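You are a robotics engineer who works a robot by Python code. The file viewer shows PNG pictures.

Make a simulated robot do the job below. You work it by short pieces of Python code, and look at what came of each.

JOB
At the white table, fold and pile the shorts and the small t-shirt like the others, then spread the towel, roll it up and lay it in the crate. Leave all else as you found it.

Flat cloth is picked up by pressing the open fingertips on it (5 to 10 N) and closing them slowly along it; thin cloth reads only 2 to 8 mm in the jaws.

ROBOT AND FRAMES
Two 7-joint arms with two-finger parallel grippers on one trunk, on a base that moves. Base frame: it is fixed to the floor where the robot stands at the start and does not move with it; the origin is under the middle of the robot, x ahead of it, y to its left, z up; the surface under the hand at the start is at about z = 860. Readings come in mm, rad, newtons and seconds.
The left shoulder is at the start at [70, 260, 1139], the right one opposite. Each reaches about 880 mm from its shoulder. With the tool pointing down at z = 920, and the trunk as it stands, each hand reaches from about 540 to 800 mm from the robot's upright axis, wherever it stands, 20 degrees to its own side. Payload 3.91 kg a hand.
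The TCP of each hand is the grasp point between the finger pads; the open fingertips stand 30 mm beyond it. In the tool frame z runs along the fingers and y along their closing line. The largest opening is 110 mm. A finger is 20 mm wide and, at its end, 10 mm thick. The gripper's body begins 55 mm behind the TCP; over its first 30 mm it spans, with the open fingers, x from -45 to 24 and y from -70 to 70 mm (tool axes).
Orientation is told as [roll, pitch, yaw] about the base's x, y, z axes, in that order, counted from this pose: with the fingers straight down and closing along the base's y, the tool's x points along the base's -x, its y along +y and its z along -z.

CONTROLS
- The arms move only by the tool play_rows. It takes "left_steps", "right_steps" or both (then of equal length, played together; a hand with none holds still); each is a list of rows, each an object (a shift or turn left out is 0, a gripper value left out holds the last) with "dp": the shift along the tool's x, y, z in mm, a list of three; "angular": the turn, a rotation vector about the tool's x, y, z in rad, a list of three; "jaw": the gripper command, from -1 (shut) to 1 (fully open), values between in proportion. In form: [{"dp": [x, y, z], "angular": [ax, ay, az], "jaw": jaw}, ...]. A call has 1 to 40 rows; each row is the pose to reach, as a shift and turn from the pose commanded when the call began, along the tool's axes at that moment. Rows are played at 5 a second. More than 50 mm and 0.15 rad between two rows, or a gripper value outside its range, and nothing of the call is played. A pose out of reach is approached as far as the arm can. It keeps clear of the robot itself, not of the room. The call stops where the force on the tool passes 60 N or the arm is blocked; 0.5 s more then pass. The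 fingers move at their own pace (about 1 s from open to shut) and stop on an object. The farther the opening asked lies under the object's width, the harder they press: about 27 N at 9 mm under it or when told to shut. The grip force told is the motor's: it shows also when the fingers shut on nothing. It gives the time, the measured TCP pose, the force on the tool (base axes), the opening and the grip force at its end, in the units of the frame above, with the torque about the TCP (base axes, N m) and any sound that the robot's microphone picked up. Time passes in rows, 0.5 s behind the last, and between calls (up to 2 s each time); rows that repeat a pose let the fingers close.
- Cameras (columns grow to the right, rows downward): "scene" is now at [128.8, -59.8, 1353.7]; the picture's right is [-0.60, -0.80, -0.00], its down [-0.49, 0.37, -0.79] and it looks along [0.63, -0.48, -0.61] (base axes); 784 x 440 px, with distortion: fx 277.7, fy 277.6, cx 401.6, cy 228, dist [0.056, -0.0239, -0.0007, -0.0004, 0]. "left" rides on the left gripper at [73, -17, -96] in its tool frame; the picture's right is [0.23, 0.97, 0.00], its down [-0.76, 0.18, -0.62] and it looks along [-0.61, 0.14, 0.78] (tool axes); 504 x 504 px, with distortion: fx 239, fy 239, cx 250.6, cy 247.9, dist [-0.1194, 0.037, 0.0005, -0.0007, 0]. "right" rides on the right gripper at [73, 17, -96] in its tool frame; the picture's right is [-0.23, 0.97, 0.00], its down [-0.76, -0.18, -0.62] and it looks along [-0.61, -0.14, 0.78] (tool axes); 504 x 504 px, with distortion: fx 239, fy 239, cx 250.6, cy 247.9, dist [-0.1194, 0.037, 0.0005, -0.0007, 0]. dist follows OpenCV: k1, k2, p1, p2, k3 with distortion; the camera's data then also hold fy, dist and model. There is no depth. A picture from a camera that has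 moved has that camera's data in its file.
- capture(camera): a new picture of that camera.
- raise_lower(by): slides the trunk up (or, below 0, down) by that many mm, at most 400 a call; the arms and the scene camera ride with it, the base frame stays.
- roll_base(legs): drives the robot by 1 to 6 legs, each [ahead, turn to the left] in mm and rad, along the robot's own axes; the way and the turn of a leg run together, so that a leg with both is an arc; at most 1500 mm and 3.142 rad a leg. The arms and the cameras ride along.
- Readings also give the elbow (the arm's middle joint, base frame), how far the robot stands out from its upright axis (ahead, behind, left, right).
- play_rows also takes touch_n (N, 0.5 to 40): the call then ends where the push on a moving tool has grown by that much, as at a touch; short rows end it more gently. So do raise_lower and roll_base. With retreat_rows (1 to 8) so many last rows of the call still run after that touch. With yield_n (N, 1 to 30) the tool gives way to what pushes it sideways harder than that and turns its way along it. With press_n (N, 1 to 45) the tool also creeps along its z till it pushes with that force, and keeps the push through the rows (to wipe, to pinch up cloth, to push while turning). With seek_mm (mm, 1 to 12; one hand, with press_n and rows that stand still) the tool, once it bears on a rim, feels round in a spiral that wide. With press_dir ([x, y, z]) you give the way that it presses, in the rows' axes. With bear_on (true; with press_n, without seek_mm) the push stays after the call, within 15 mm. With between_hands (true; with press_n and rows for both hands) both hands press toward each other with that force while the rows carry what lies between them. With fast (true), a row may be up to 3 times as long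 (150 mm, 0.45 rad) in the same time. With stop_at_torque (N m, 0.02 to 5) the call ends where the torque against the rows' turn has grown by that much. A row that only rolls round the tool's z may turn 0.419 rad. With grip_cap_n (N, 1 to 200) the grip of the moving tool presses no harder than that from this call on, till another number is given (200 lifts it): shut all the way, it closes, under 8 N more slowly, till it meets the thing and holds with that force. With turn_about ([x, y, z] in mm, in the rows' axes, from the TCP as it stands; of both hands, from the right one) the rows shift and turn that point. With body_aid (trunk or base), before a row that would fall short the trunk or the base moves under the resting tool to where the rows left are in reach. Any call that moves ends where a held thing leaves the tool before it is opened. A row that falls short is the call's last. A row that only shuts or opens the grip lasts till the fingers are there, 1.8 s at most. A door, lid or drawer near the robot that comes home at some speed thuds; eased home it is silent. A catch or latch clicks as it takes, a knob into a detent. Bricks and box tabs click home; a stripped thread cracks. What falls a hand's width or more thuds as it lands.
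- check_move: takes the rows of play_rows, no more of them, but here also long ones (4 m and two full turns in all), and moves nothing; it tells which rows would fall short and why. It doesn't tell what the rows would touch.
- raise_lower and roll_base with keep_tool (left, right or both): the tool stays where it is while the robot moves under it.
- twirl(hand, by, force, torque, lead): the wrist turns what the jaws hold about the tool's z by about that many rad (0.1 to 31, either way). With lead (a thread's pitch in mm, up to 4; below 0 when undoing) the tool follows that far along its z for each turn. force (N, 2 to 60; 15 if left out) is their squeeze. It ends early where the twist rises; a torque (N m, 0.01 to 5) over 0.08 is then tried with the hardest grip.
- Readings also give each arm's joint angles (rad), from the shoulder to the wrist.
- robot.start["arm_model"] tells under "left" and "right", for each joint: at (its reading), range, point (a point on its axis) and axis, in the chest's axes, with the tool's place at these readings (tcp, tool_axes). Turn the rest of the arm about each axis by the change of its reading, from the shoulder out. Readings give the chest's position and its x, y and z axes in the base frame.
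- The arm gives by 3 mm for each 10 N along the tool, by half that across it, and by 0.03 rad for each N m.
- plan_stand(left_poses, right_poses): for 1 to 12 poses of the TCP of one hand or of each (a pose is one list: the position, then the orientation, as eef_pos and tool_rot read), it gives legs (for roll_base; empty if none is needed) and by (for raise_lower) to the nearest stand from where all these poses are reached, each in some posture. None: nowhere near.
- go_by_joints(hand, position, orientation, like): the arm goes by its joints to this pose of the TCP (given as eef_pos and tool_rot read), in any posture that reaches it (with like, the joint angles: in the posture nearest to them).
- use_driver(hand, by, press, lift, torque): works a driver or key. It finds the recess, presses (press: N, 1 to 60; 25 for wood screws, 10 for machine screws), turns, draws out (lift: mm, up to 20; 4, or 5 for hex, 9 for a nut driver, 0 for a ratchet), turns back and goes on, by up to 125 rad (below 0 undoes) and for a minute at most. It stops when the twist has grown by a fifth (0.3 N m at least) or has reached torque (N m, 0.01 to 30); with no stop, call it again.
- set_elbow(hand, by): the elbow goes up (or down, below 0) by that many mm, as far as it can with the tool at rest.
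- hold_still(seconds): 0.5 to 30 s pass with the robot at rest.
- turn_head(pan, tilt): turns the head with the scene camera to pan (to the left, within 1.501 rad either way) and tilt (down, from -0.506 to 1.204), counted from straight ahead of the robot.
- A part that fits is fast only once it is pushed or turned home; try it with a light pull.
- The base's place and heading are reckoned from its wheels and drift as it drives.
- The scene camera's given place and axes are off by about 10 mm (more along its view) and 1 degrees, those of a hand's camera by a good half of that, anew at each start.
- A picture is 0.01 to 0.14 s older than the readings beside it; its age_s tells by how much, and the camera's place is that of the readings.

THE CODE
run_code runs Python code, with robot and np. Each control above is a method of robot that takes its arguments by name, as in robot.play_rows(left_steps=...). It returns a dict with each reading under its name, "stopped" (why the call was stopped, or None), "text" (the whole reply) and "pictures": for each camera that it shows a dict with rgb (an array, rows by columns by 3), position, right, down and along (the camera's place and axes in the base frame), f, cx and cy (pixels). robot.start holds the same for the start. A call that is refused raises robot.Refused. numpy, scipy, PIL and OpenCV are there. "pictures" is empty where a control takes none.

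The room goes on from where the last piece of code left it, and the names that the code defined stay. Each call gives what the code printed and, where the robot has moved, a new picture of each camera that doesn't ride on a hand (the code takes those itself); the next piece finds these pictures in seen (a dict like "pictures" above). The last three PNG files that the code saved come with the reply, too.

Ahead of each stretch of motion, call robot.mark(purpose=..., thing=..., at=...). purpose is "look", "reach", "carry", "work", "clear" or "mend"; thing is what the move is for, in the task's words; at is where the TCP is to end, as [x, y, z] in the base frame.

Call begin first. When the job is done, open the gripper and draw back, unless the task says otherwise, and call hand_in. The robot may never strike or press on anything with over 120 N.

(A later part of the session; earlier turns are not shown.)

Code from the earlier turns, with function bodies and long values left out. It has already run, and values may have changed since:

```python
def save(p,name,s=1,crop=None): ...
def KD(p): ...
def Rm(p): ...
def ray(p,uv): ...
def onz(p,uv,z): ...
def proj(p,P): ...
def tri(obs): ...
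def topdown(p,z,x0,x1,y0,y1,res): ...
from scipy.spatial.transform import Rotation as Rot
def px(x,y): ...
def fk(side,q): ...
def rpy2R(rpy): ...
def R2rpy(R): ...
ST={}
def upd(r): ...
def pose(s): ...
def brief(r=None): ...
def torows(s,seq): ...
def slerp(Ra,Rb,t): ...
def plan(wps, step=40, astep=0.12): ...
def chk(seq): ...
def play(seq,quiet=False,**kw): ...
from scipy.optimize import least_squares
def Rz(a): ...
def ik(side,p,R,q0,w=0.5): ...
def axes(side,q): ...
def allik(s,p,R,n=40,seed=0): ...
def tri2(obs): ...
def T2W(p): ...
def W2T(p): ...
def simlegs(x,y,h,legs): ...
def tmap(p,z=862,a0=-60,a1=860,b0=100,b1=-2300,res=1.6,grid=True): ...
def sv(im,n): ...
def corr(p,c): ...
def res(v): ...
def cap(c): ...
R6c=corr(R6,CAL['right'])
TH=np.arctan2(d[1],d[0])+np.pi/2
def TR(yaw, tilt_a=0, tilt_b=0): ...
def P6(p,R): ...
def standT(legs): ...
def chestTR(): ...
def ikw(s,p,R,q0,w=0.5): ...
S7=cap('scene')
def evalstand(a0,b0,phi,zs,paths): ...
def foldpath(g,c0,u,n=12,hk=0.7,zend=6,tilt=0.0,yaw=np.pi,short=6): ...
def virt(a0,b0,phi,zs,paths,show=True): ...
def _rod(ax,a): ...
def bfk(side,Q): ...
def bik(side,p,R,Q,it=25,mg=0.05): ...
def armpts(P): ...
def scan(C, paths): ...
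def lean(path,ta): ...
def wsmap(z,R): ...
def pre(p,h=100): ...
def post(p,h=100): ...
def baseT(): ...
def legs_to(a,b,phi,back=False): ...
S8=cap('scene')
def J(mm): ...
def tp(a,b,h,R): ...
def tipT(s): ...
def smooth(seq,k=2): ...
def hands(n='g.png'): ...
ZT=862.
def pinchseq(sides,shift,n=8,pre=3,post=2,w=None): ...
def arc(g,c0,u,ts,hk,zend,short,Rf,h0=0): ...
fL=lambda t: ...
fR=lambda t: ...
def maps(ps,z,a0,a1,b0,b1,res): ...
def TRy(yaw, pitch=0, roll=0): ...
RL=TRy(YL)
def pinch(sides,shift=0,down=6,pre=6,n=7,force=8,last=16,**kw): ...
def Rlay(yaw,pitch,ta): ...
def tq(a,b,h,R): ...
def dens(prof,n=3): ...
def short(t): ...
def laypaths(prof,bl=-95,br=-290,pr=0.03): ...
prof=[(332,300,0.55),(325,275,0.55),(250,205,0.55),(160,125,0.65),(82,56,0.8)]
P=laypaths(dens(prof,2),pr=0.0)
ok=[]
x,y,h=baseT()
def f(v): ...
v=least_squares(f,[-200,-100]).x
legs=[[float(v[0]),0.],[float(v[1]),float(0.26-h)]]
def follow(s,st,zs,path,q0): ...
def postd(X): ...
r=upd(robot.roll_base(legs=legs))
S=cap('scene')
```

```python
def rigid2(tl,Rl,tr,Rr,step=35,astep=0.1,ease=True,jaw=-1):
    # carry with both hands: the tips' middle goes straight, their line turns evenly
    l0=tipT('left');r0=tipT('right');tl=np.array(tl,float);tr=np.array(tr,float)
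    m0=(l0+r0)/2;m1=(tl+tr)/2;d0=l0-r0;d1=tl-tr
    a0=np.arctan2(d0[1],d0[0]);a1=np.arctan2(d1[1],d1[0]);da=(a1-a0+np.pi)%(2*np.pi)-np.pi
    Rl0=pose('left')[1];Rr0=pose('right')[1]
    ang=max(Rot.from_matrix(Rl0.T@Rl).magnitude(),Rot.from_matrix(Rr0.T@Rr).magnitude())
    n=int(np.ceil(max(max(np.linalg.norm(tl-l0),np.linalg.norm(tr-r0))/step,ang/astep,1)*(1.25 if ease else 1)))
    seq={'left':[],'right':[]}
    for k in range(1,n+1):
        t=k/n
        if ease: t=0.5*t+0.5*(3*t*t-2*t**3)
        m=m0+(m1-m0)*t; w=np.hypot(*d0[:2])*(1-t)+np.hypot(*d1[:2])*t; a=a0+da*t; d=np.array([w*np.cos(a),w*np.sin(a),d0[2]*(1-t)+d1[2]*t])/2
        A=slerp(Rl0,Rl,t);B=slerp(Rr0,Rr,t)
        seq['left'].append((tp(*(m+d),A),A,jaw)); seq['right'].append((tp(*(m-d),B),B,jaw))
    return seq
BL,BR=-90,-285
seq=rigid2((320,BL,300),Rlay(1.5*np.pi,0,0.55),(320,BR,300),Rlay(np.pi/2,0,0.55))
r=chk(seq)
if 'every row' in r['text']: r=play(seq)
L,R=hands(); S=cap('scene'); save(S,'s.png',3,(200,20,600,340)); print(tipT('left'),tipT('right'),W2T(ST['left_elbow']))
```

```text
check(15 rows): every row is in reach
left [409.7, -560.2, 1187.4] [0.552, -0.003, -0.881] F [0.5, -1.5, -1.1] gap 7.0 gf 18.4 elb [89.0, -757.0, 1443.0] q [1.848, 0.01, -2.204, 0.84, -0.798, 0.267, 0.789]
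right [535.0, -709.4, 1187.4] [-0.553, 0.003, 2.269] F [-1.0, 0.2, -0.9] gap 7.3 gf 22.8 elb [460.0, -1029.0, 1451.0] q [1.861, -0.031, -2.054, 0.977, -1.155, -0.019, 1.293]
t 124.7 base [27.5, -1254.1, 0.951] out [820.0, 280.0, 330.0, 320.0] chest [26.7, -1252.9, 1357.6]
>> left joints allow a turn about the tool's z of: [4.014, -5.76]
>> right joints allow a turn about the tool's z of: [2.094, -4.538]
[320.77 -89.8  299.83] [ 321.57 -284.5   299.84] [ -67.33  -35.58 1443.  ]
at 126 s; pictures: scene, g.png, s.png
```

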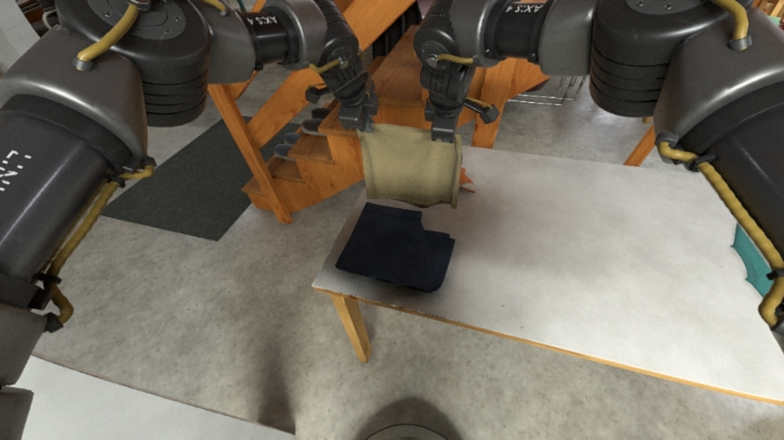

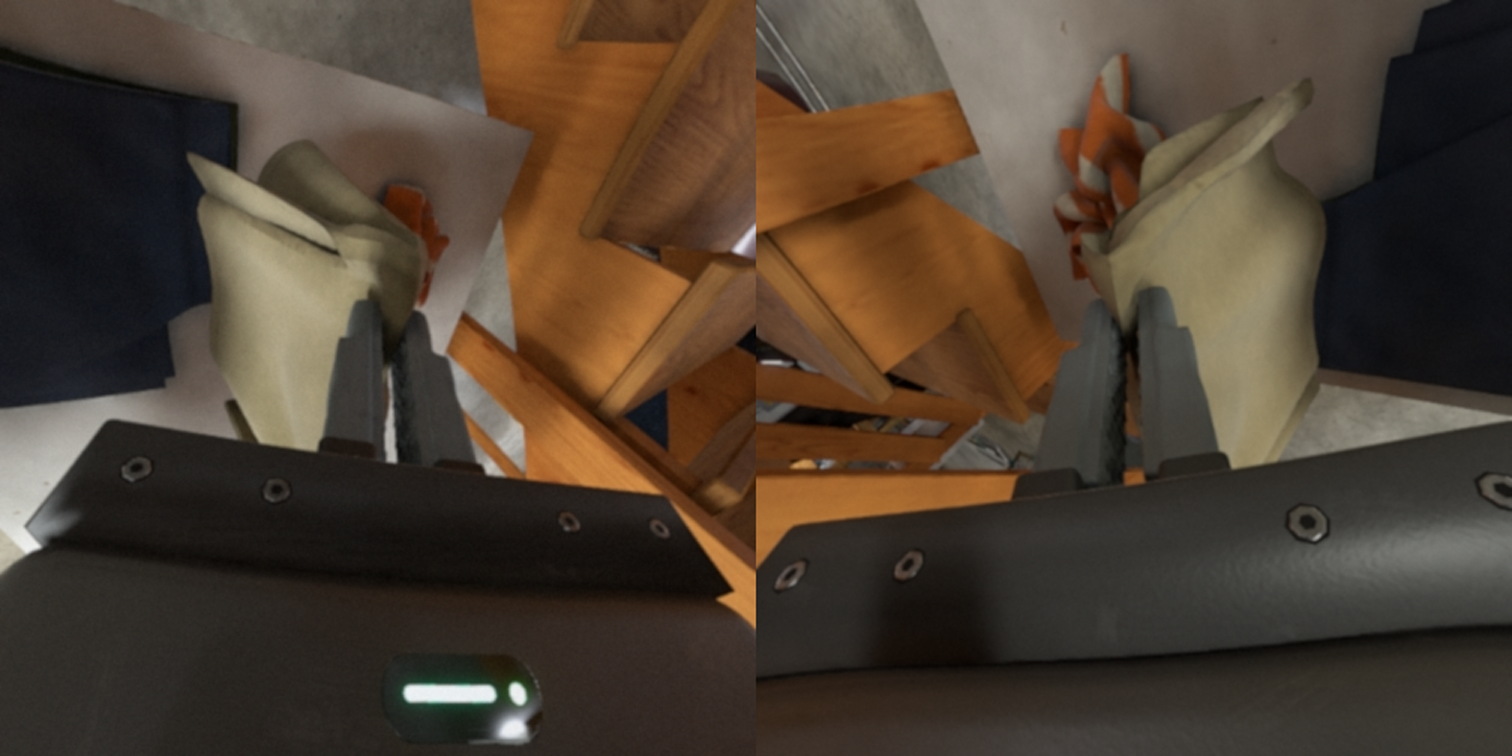

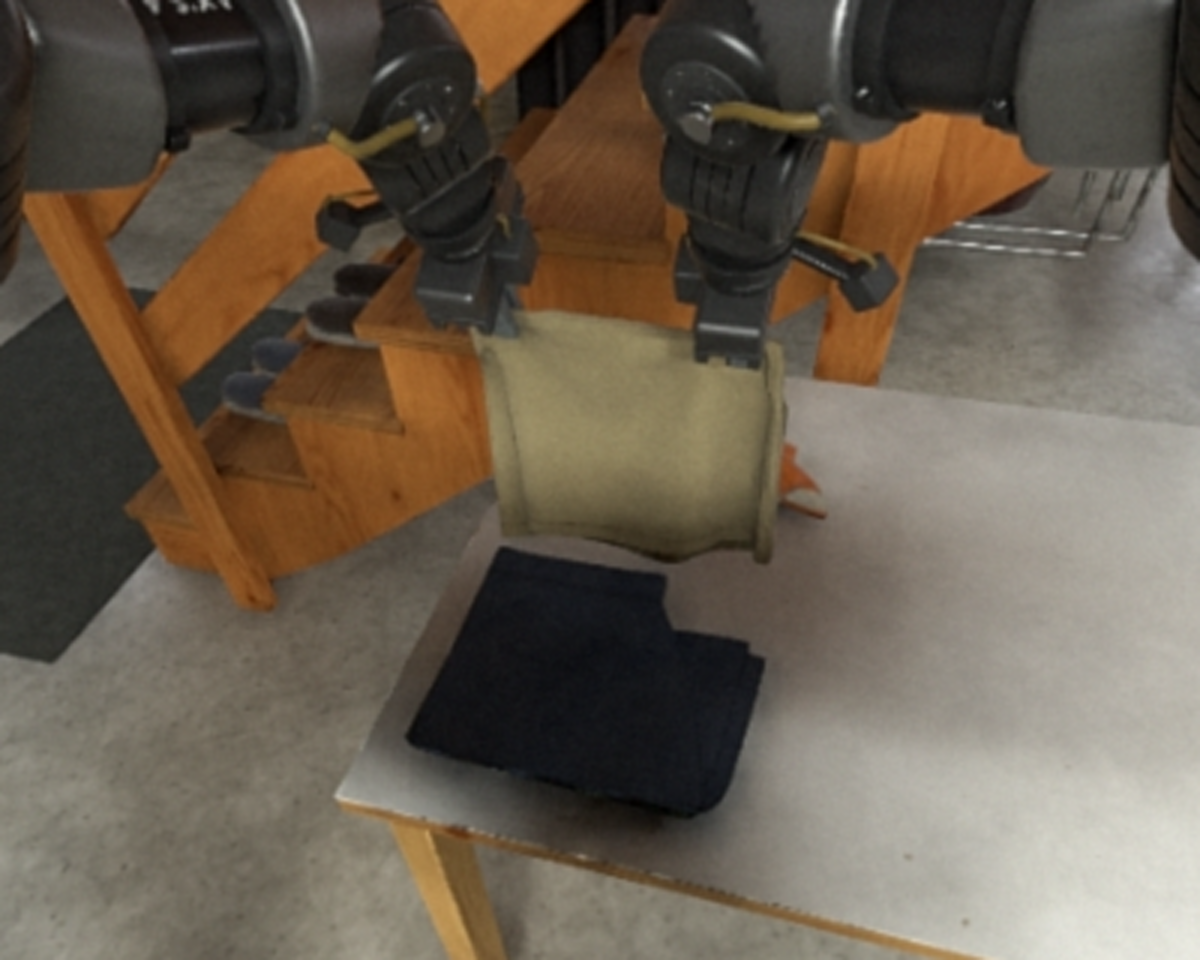

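```python
def triT(obs):
    X,e=tri(obs); t=W2T(X); t[2]-=ZT; return t.round(),np.round(e,1)
print('hem L',triT([(L,(187/1.5,152/1.5)),(S,(505/3+200,535/3+20))]))
print('hem R',triT([(R,((1310-756)/1.5,85/1.5)),(S,(770/3+200,562/3+20))]))
print('hem bulge',triT([(R,((1325-756)/1.5,215/1.5)),(S,(680/3+200,560/3+20))]))
for h in(50,65,80): print('waist L',h,W2T(onz(L,[(305/1.5,140/1.5),(262/1.5,180/1.5)],ZT+h)))
print('pile far-left',triT([(L,(228/1.5,104/1.5)),(S,(500/3+200,547/3+20))]),'pile waist right',triT([(L,(168/1.5,320/1.5)),(S,(666/3+200,575/3+20))]))
sv(tmap(S,896,a0=-50,a1=400,b0=50,b1=-450,res=0.6),'f.png')
```

```text
hem L (array([281., -71.,  90.]), array([1.3, 1.3]))
hem R (array([ 290., -337.,  108.]), array([0.1, 0.1]))
hem bulge (array([ 279., -253.,  100.]), array([0.7, 0.7]))
waist L 50 [[389.   -57.76 912.  ]
 [351.15 -96.8  912.  ]]
waist L 65 [[382.53 -55.98 927.  ]
 [346.29 -93.35 927.  ]]
waist L 80 [[376.06 -54.19 942.  ]
 [341.43 -89.91 942.  ]]
pile far-left (array([325., -41.,  23.]), array([1., 1.])) pile waist right (array([ 265., -232.,   78.]), array([12.1, 12.1]))
at 126 s; pictures: f.png
```

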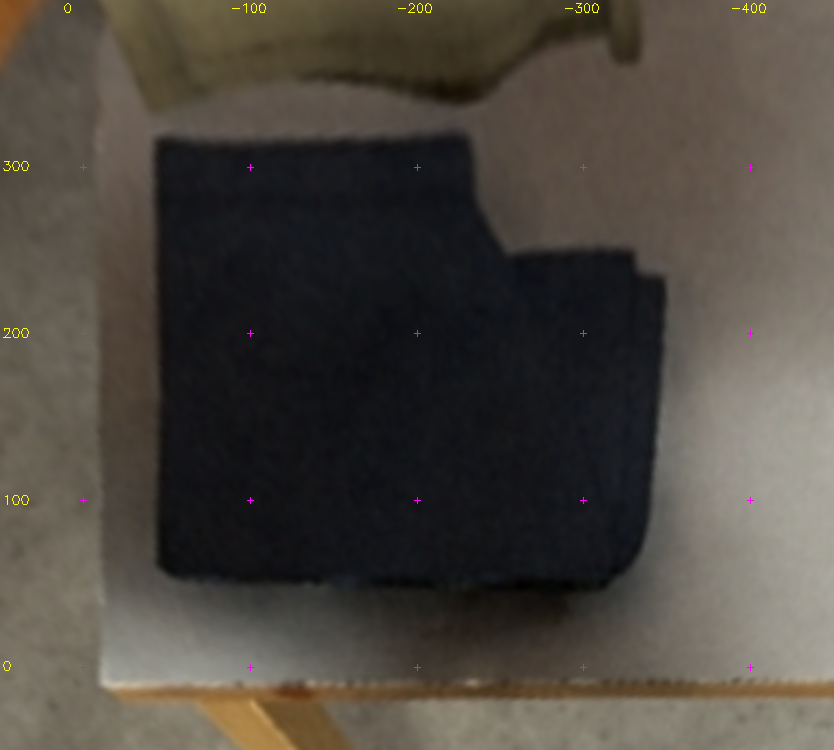

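```python
def layseq(prof,bl,br,n=2,yl=1.5*np.pi,yr=np.pi/2):
    pr=dens(prof,n)[1:]
    return {'left':[(tp(a,bl,h,Rlay(yl,0,t)),Rlay(yl,0,t),-1) for a,h,t in pr],'right':[(tp(a,br,h,Rlay(yr,0,t)),Rlay(yr,0,t),-1) for a,h,t in pr]}
BL,BR=-88,-283
seq=layseq([(321,300,0.55),(340,270,0.52),(338,240,0.5),(305,229,0.48),(270,220,0.46),(235,202,0.46)],BL,BR)
r=chk(seq)
if 'every row' in r['text']:
    robot.mark(purpose='carry',thing='drape the shorts on their pile',at=tp(82,BL,52,RL).tolist())
    r=play(seq)
L,R=hands(); S=cap('scene'); save(S,'s.png',3,(200,20,600,340)); print(tipT('left'),tipT('right'),W2T(ST['left_elbow']))
```

```text
check(10 rows): every row is in reach
left [344.9, -612.8, 1091.3] [0.464, 0.005, -0.869] F [0.4, -0.6, -0.4] gap 7.0 gf 18.7 elb [34.0, -713.0, 1407.0] q [1.74, 0.202, -2.054, 1.264, -0.883, -0.063, 0.866]
right [468.6, -762.5, 1091.9] [-0.457, -0.005, 2.265] F [-0.7, 0.1, -0.7] gap 7.0 gf 23.0 elb [482.0, -1033.0, 1411.0] q [1.749, 0.023, -2.011, 1.311, -1.18, -0.176, 1.557]
t 130.3 base [27.5, -1254.1, 0.951] out [740.0, 280.0, 390.0, 330.0] chest [26.8, -1253.2, 1356.9]
>> left joints allow a turn about the tool's z of: [4.189, -2.618]
>> right joints allow a turn about the tool's z of: [1.571, -4.887]
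[235.01 -88.35 202.42] [ 234.04 -282.65  202.93] [ -81.43   33.43 1407.  ]
at 131 s; pictures: scene, g.png, s.png
```

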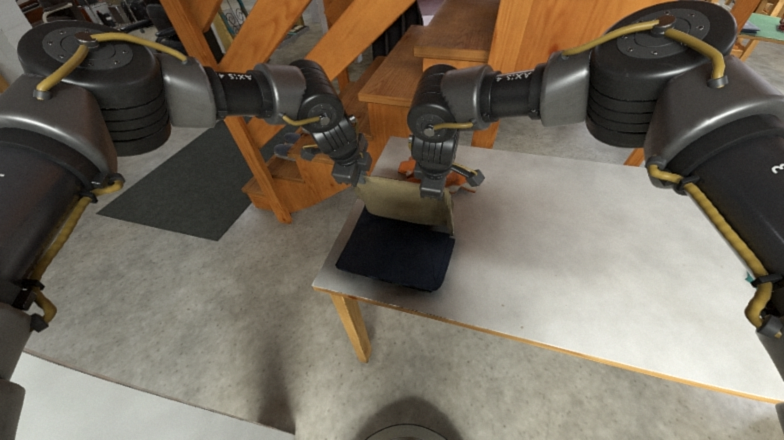

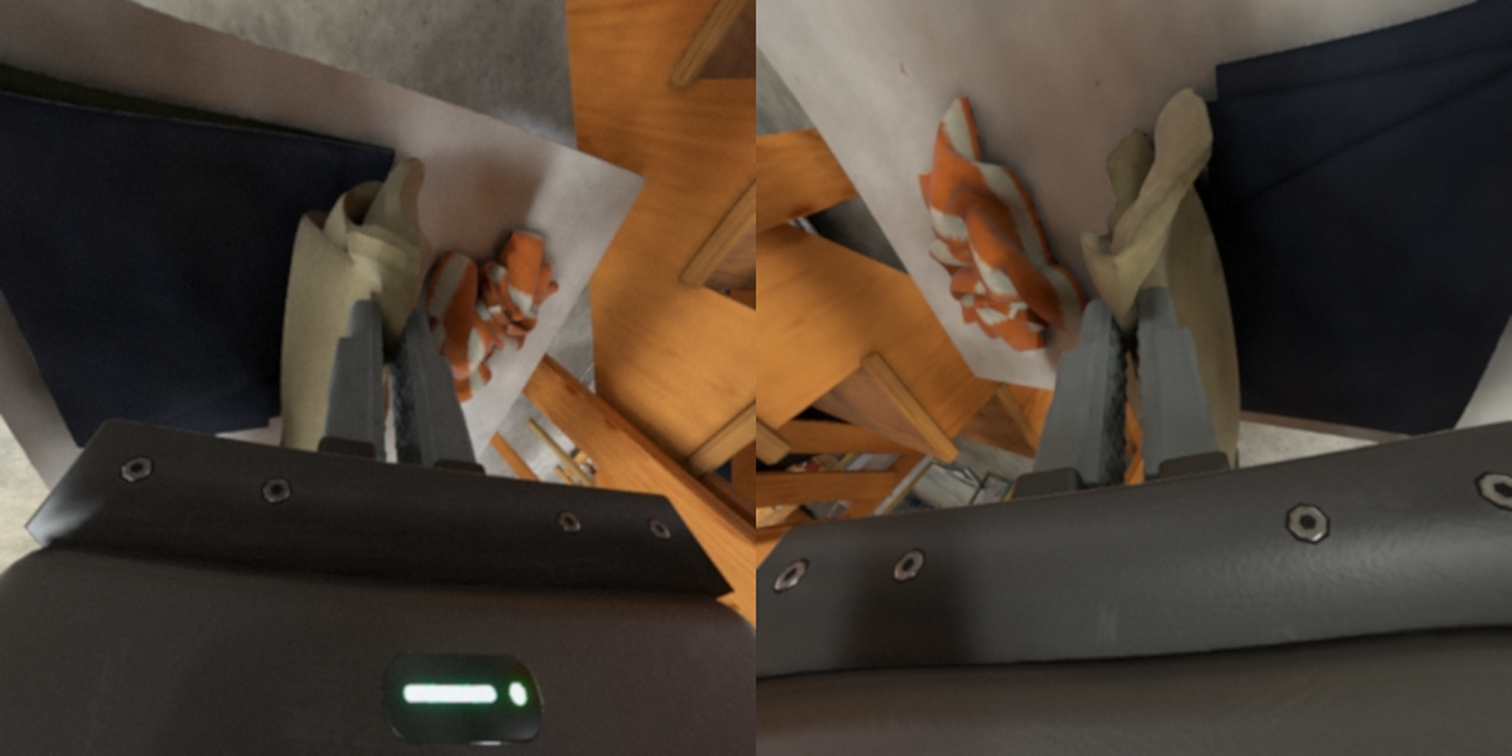

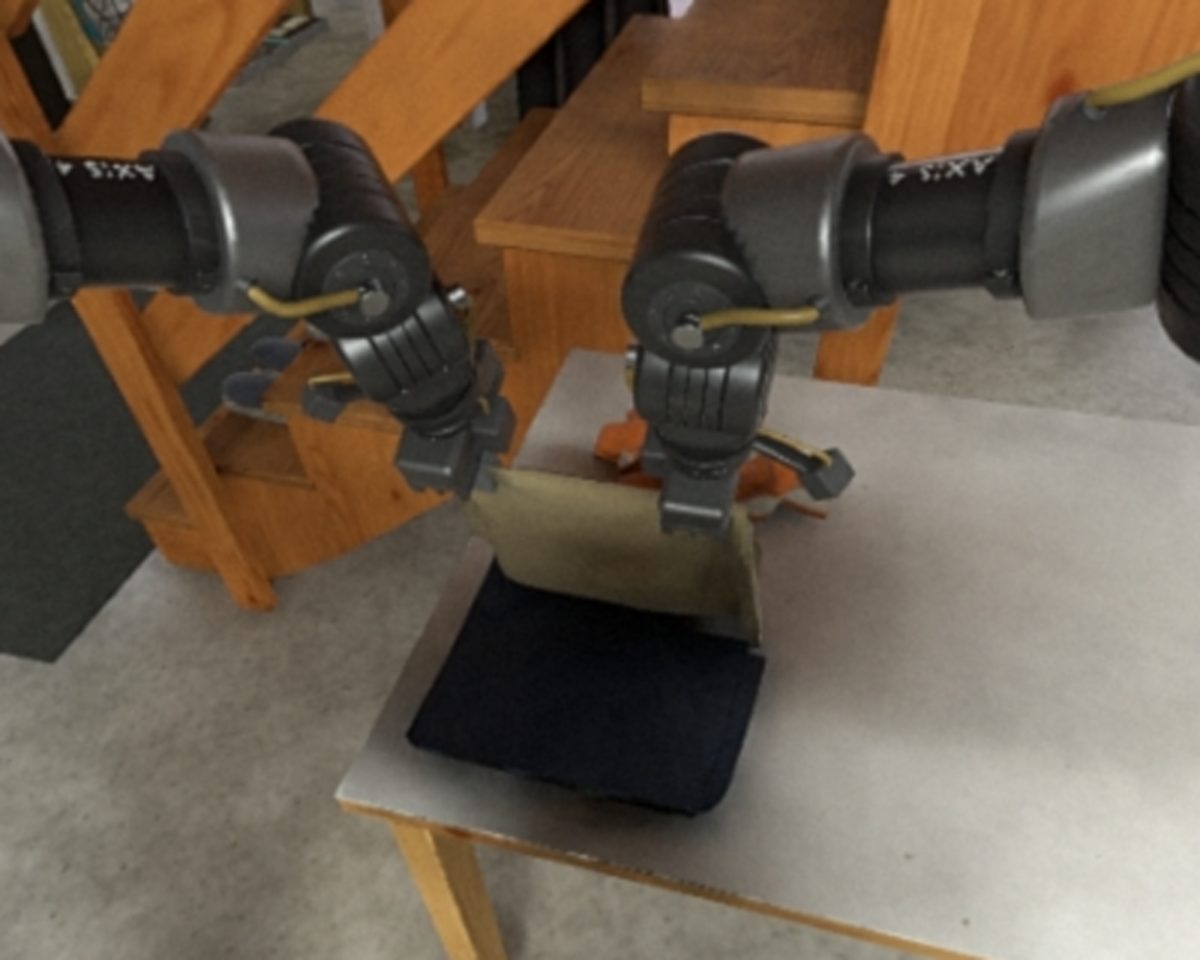

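```python
seq=layseq([(235,202,0.46),(190,167,0.53),(145,120,0.62),(108,78,0.72),(84,50,0.8)],BL,BR,n=3)
r=chk(seq)
if 'every row' in r['text']: r=play(seq)
L,R=hands(); S=cap('scene'); save(S,'s.png',3,(200,60,600,380)); print(tipT('left'),tipT('right'),W2T(ST['left_elbow']))
sv(tmap(S,912,a0=-50,a1=400,b0=50,b1=-450,res=0.6),'f.png')
```

```text
check(12 rows): every row is in reach
left [221.0, -714.4, 934.7] [0.791, -0.002, -0.876] F [1.0, -0.5, -0.4] gap 6.8 gf 18.5 elb [-93.0, -681.0, 1263.0] q [1.337, 0.536, -2.169, 1.876, -0.192, -0.976, 0.522]
right [347.4, -862.9, 932.5] [-0.805, 0.0, 2.262] F [-0.9, 0.0, 0.8] gap 7.0 gf 22.3 elb [372.0, -989.0, 1281.0] q [1.41, -0.302, -2.316, 1.578, -1.454, -0.789, 2.423]
t 133.6 base [27.5, -1254.1, 0.951] out [580.0, 280.0, 510.0, 330.0] chest [26.5, -1253.3, 1358.2]
>> left joints allow a turn about the tool's z of: [3.84, -4.712]
>> right joints allow a turn about the tool's z of: [0.524, -5.411]
[ 82.69 -87.38  51.59] [  85.05 -282.41   49.71] [-158.52  139.3  1263.  ]
at 134 s; pictures: scene, g.png, s.png, f.png
```

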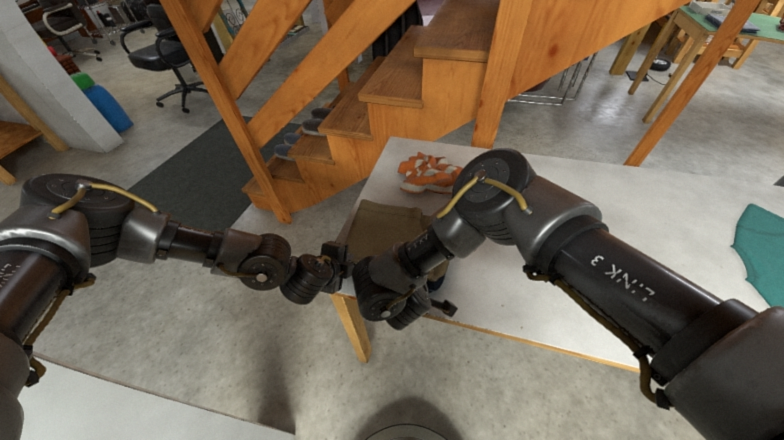

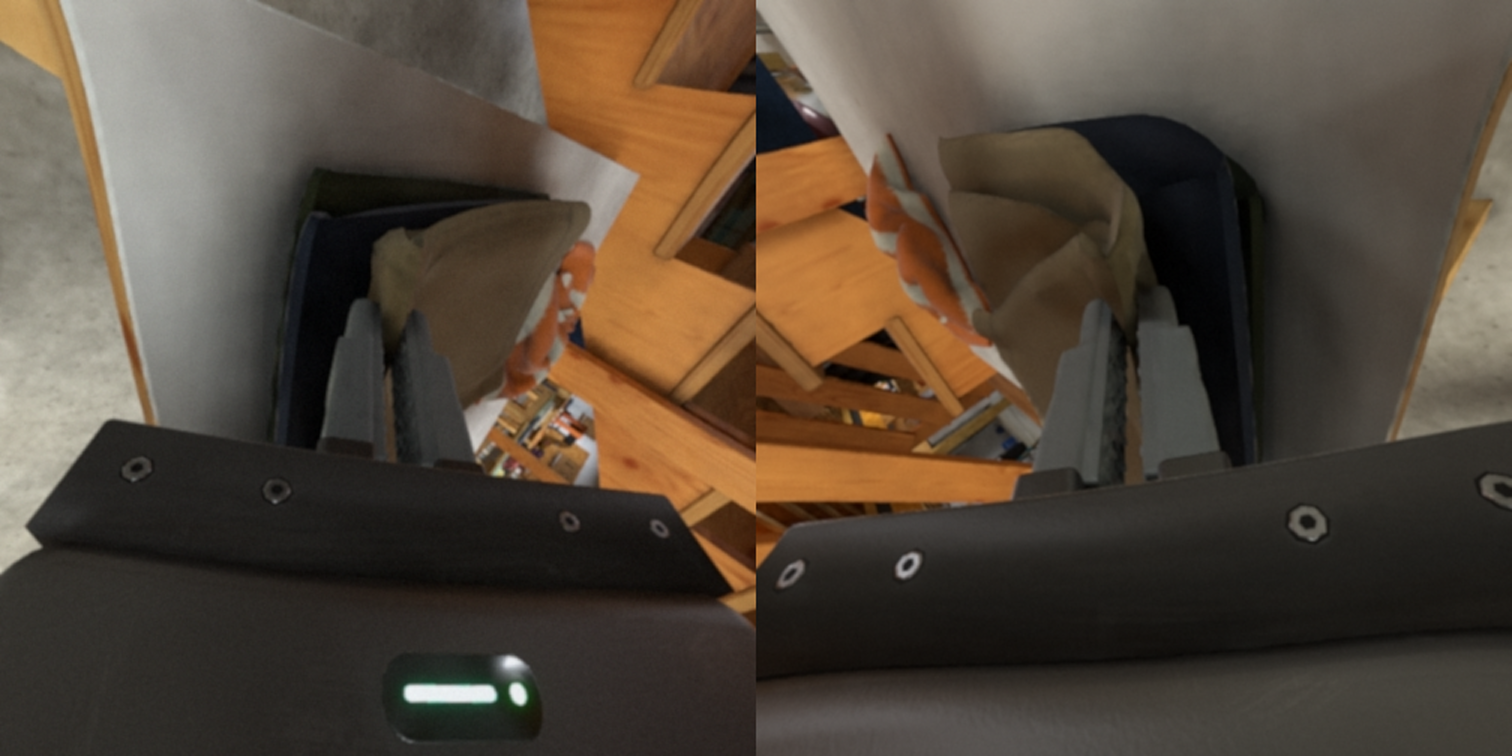

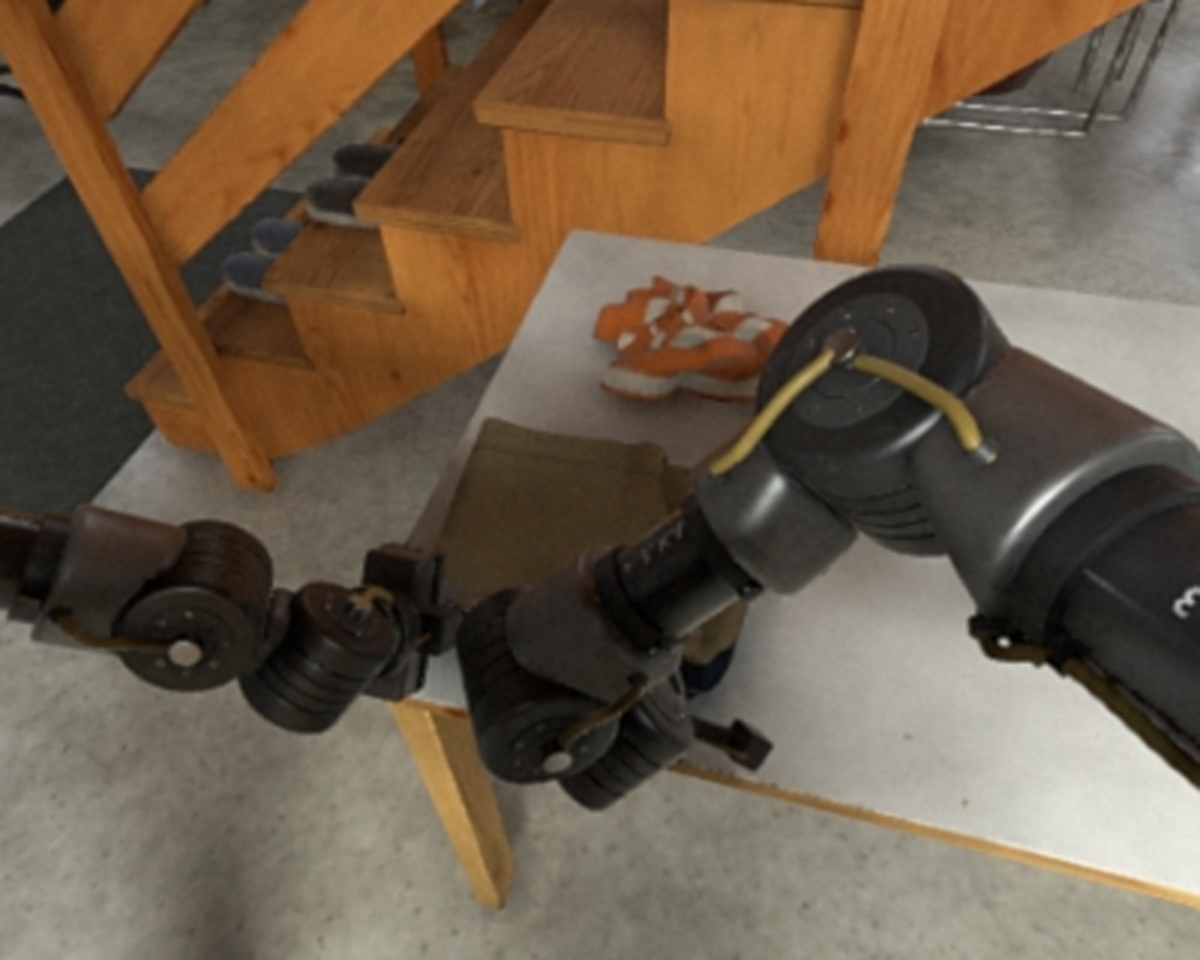

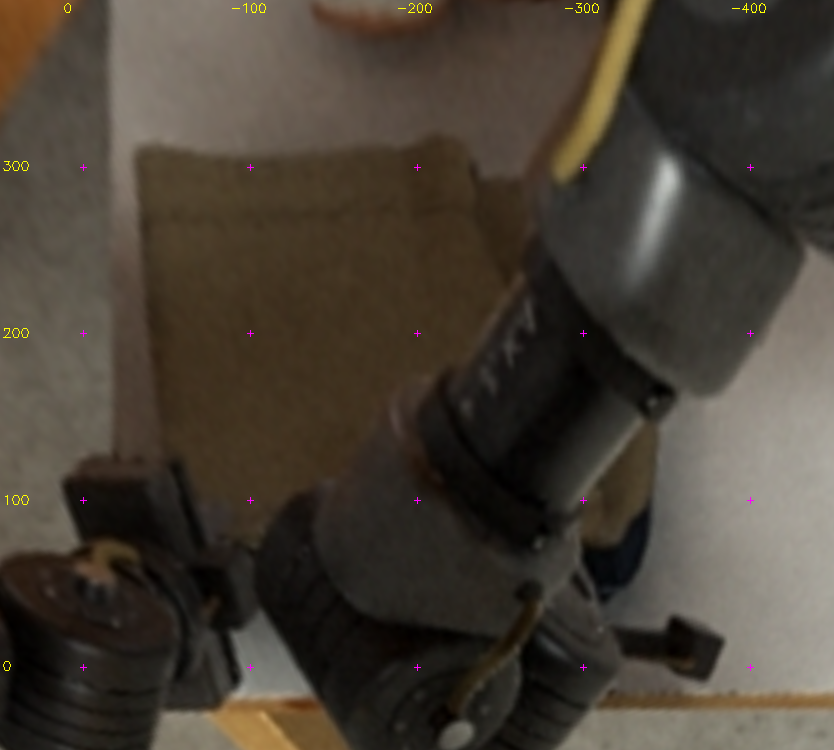

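```python
A=Rlay(1.5*np.pi,0,0.8);B=Rlay(np.pi/2,0,0.8);A2=Rlay(1.5*np.pi,0,0.65);B2=Rlay(np.pi/2,0,0.65)
A3=Rlay(1.5*np.pi-0.3,0,0.2);B3=Rlay(np.pi/2+0.5,0,0.2)
wp={'left':[(tp(76,BL,48,A),A,-1),(tp(78,BL,51,A),A,J(18)),(tp(80,BL,54,A),A,J(26)),(tp(80,BL,54,A),A,J(26)),(tp(45,BL,75,A2),A2,J(26)),(tp(50,BL,150,A2),A2,J(40)),(tp(60,-60,240,A3),A3,J(50))],
 'right':[(tp(76,BR,47,B),B,-1),(tp(78,BR,50,B),B,J(18)),(tp(80,BR,53,B),B,J(26)),(tp(80,BR,53,B),B,J(26)),(tp(45,BR-3,75,B2),B2,J(26)),(tp(55,BR-60,150,B2),B2,J(40)),(tp(130,-540,240,B3),B3,J(50))]}
seq=plan(wp,step=[10,10,10,10,15,35,42],astep=0.13); r=chk(seq)
o=follow('left',baseT(),1358,[(W2T(p),R) for p,R,j in seq['left']],ST['left_joint angles']); print([int(postd(armpts(x[1][None])[0])) for x in o])
```

```text
check(16 rows): every row is in reach
[118, 118, 119, 119, 116, 116, 119, 123, 126, 129, 128, 128, 129, 131, 136, 142]
at 134 s; pictures: scene
```

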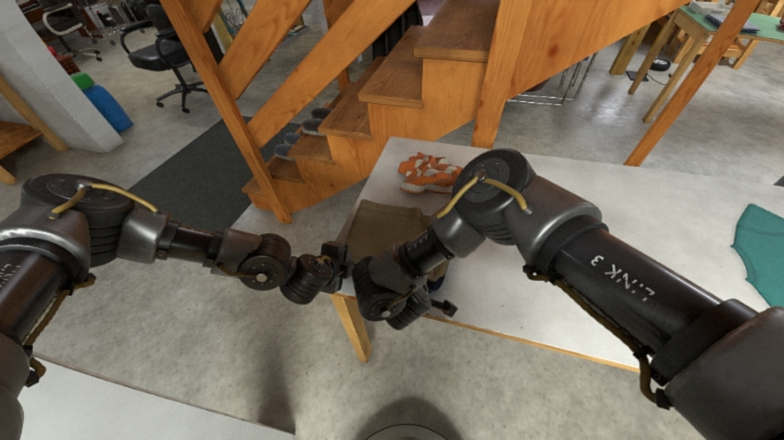

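```python
wp['left'][-2]=(tp(65,BL,150,A2),A2,J(40)); wp['left'][-1]=(tp(100,-70,250,A3),A3,J(50))
seq=plan(wp,step=[10,10,10,10,15,35,42],astep=0.13); r=chk(seq)
robot.mark(purpose='clear',thing='the shorts on their pile',at=seq['left'][-1][0].tolist())
r=play(seq)
L,R=hands(); S=cap('scene'); save(S,'s.png',4,(280,130,540,330))
sv(maps([S,L],912,-50,400,50,-450,0.66),'f.png')
```

```text
check(16 rows): every row is in reach
left [234.6, -680.6, 1141.3] [0.196, 0.059, -1.176] F [-0.4, -0.3, -0.1] gap 49.9 gf 0.0 elb [-37.0, -692.0, 1447.0] q [1.847, 0.398, -1.885, 1.667, -1.232, 0.059, 0.714]
right [559.6, -1021.5, 1131.8] [-0.174, 0.096, 2.758] F [0.1, -0.8, 0.0] gap 49.9 gf 0.0 elb [624.0, -1247.0, 1479.0] q [2.03, 0.689, -2.145, 2.086, -1.169, -0.024, 1.082]
t 138.3 base [27.5, -1254.1, 0.951] out [640.0, 280.0, 450.0, 560.0] chest [26.5, -1253.2, 1357.5]
>> left joints allow a turn about the tool's z of: [3.84, -2.269]
>> right joints allow a turn about the tool's z of: [1.92, -4.014]
at 138 s; pictures: scene, g.png, s.png, f.png
```

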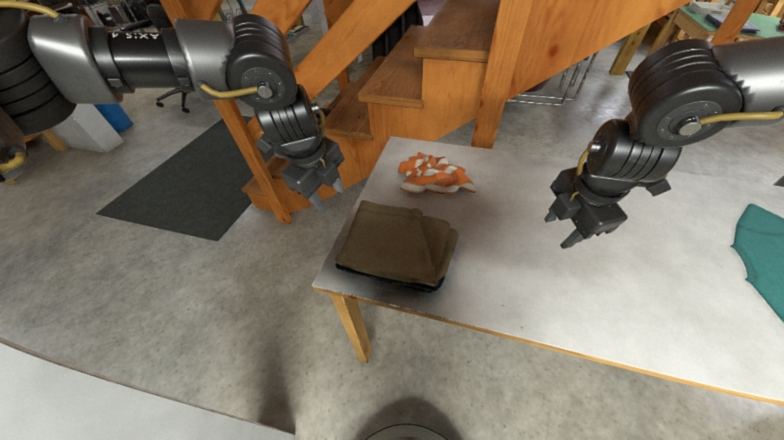

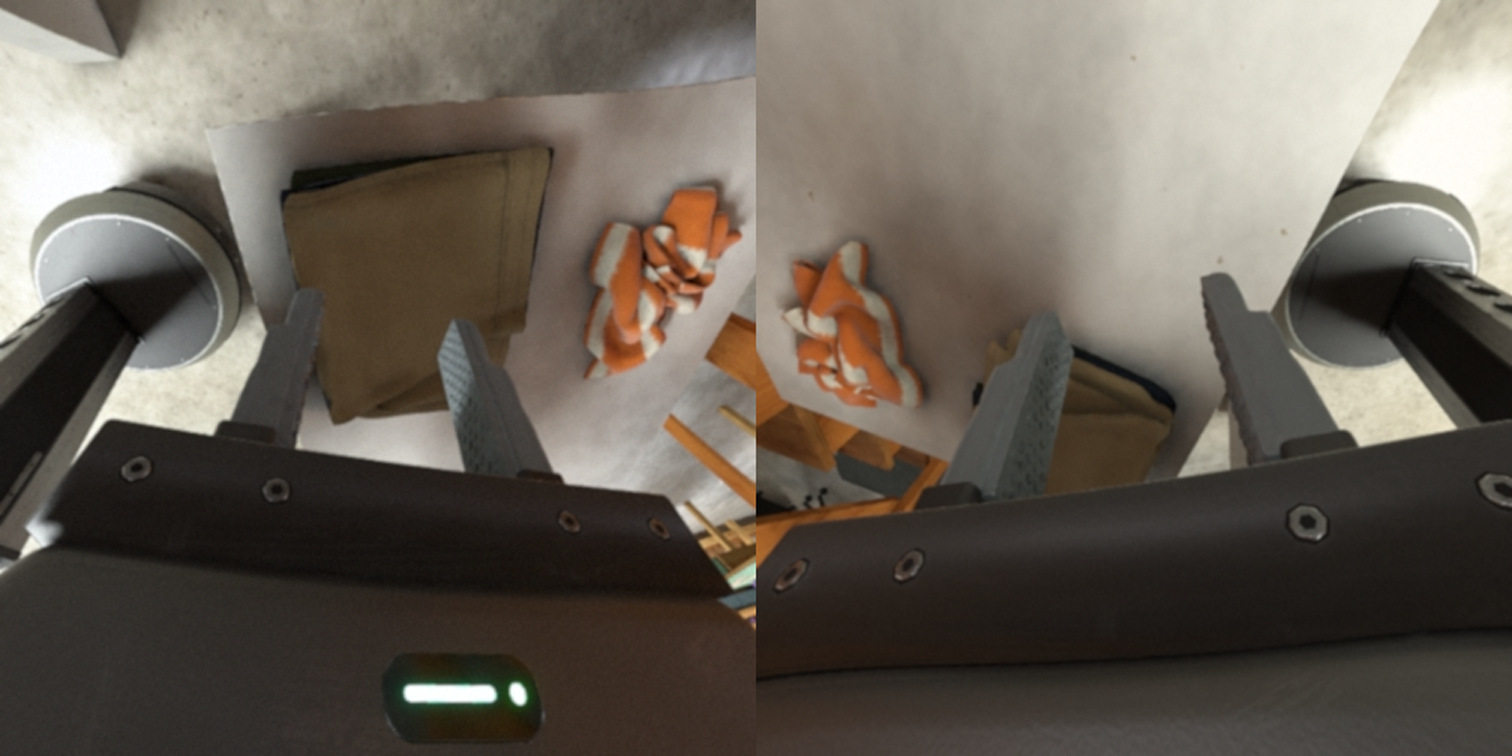

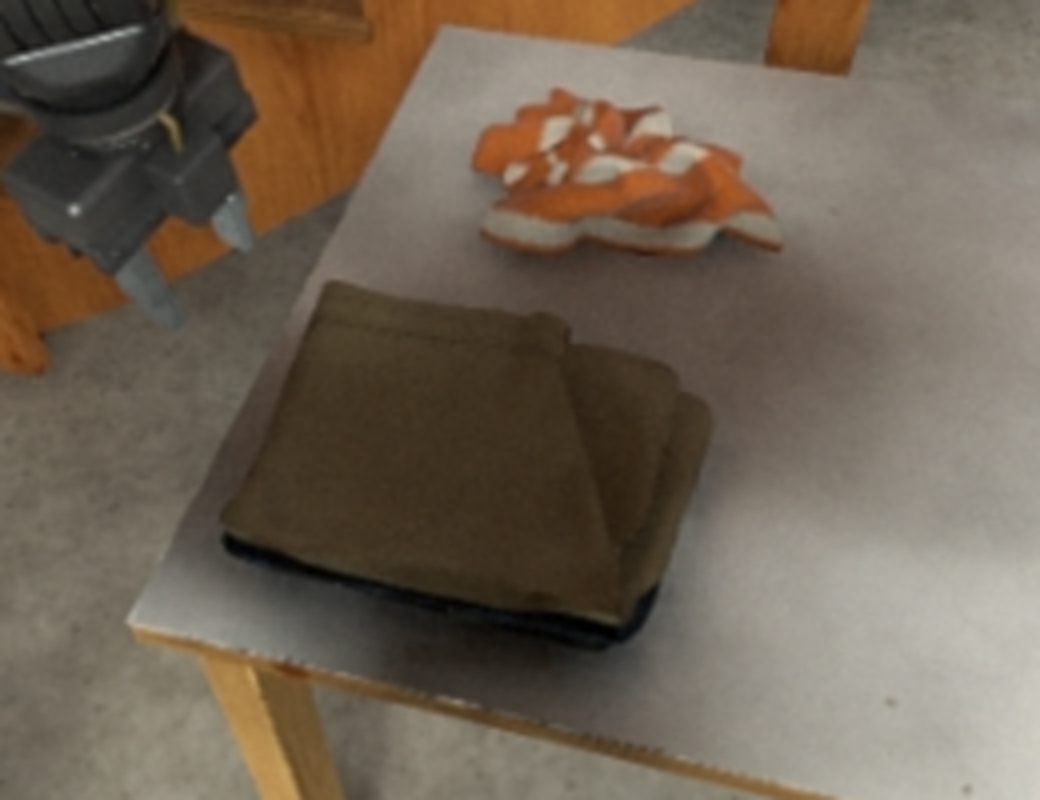

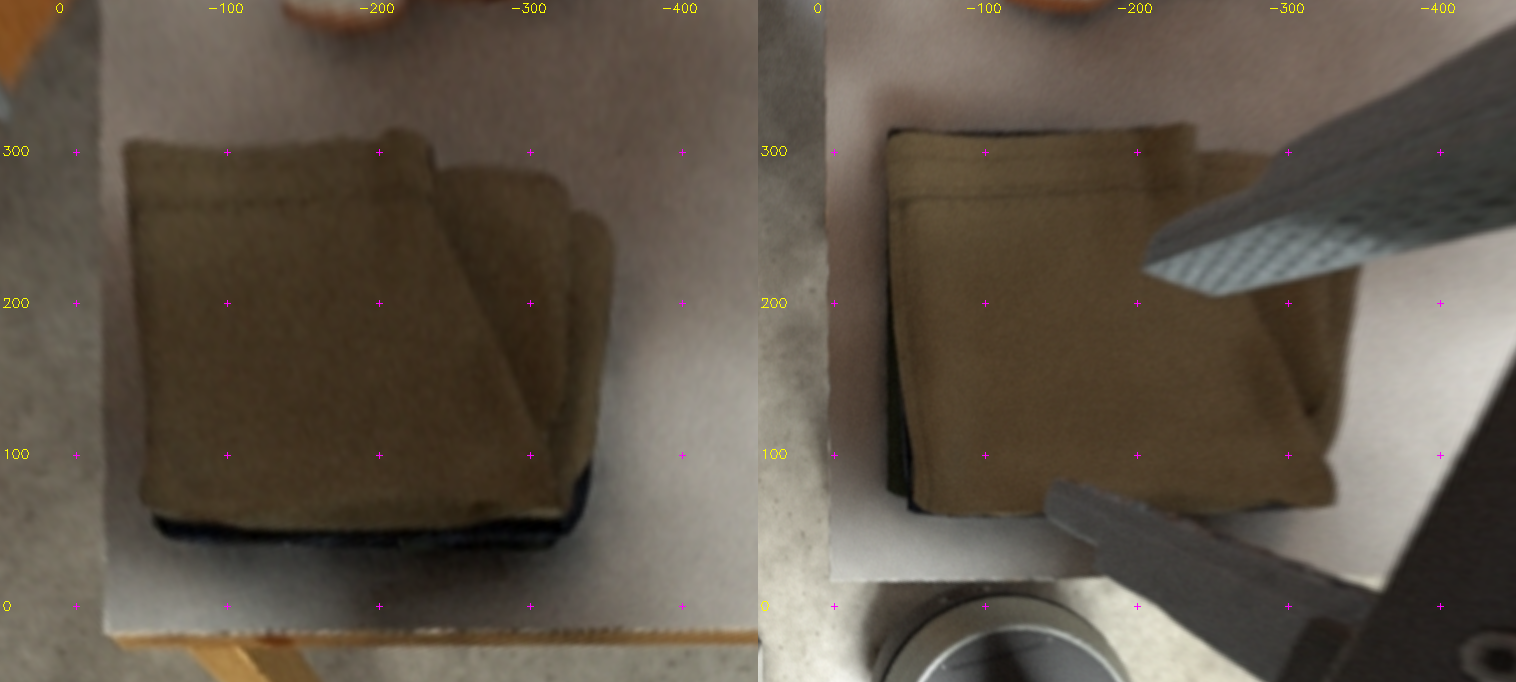

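```python
print([ (k) for k in seen])
save(R6c,'r.png',8,(0,200,110,320))
sv(maps([S8,S7],ZT+4,0,760,-1020,-1720,0.95),'f.png')
sv(maps([R6c,S7],ZT+50,-50,450,-1600,-2100,0.7),'g.png')
print('pillar',W2T(onz(R6c,[(25,176),(0,150),(38,187)],0)))
```

```text
['scene']
pillar [[    6.62 -2525.13     0.  ]
 [ -169.99 -2537.82     0.  ]
 [   95.92 -2499.36     0.  ]]
at 138 s; pictures: r.png, f.png, g.png
```

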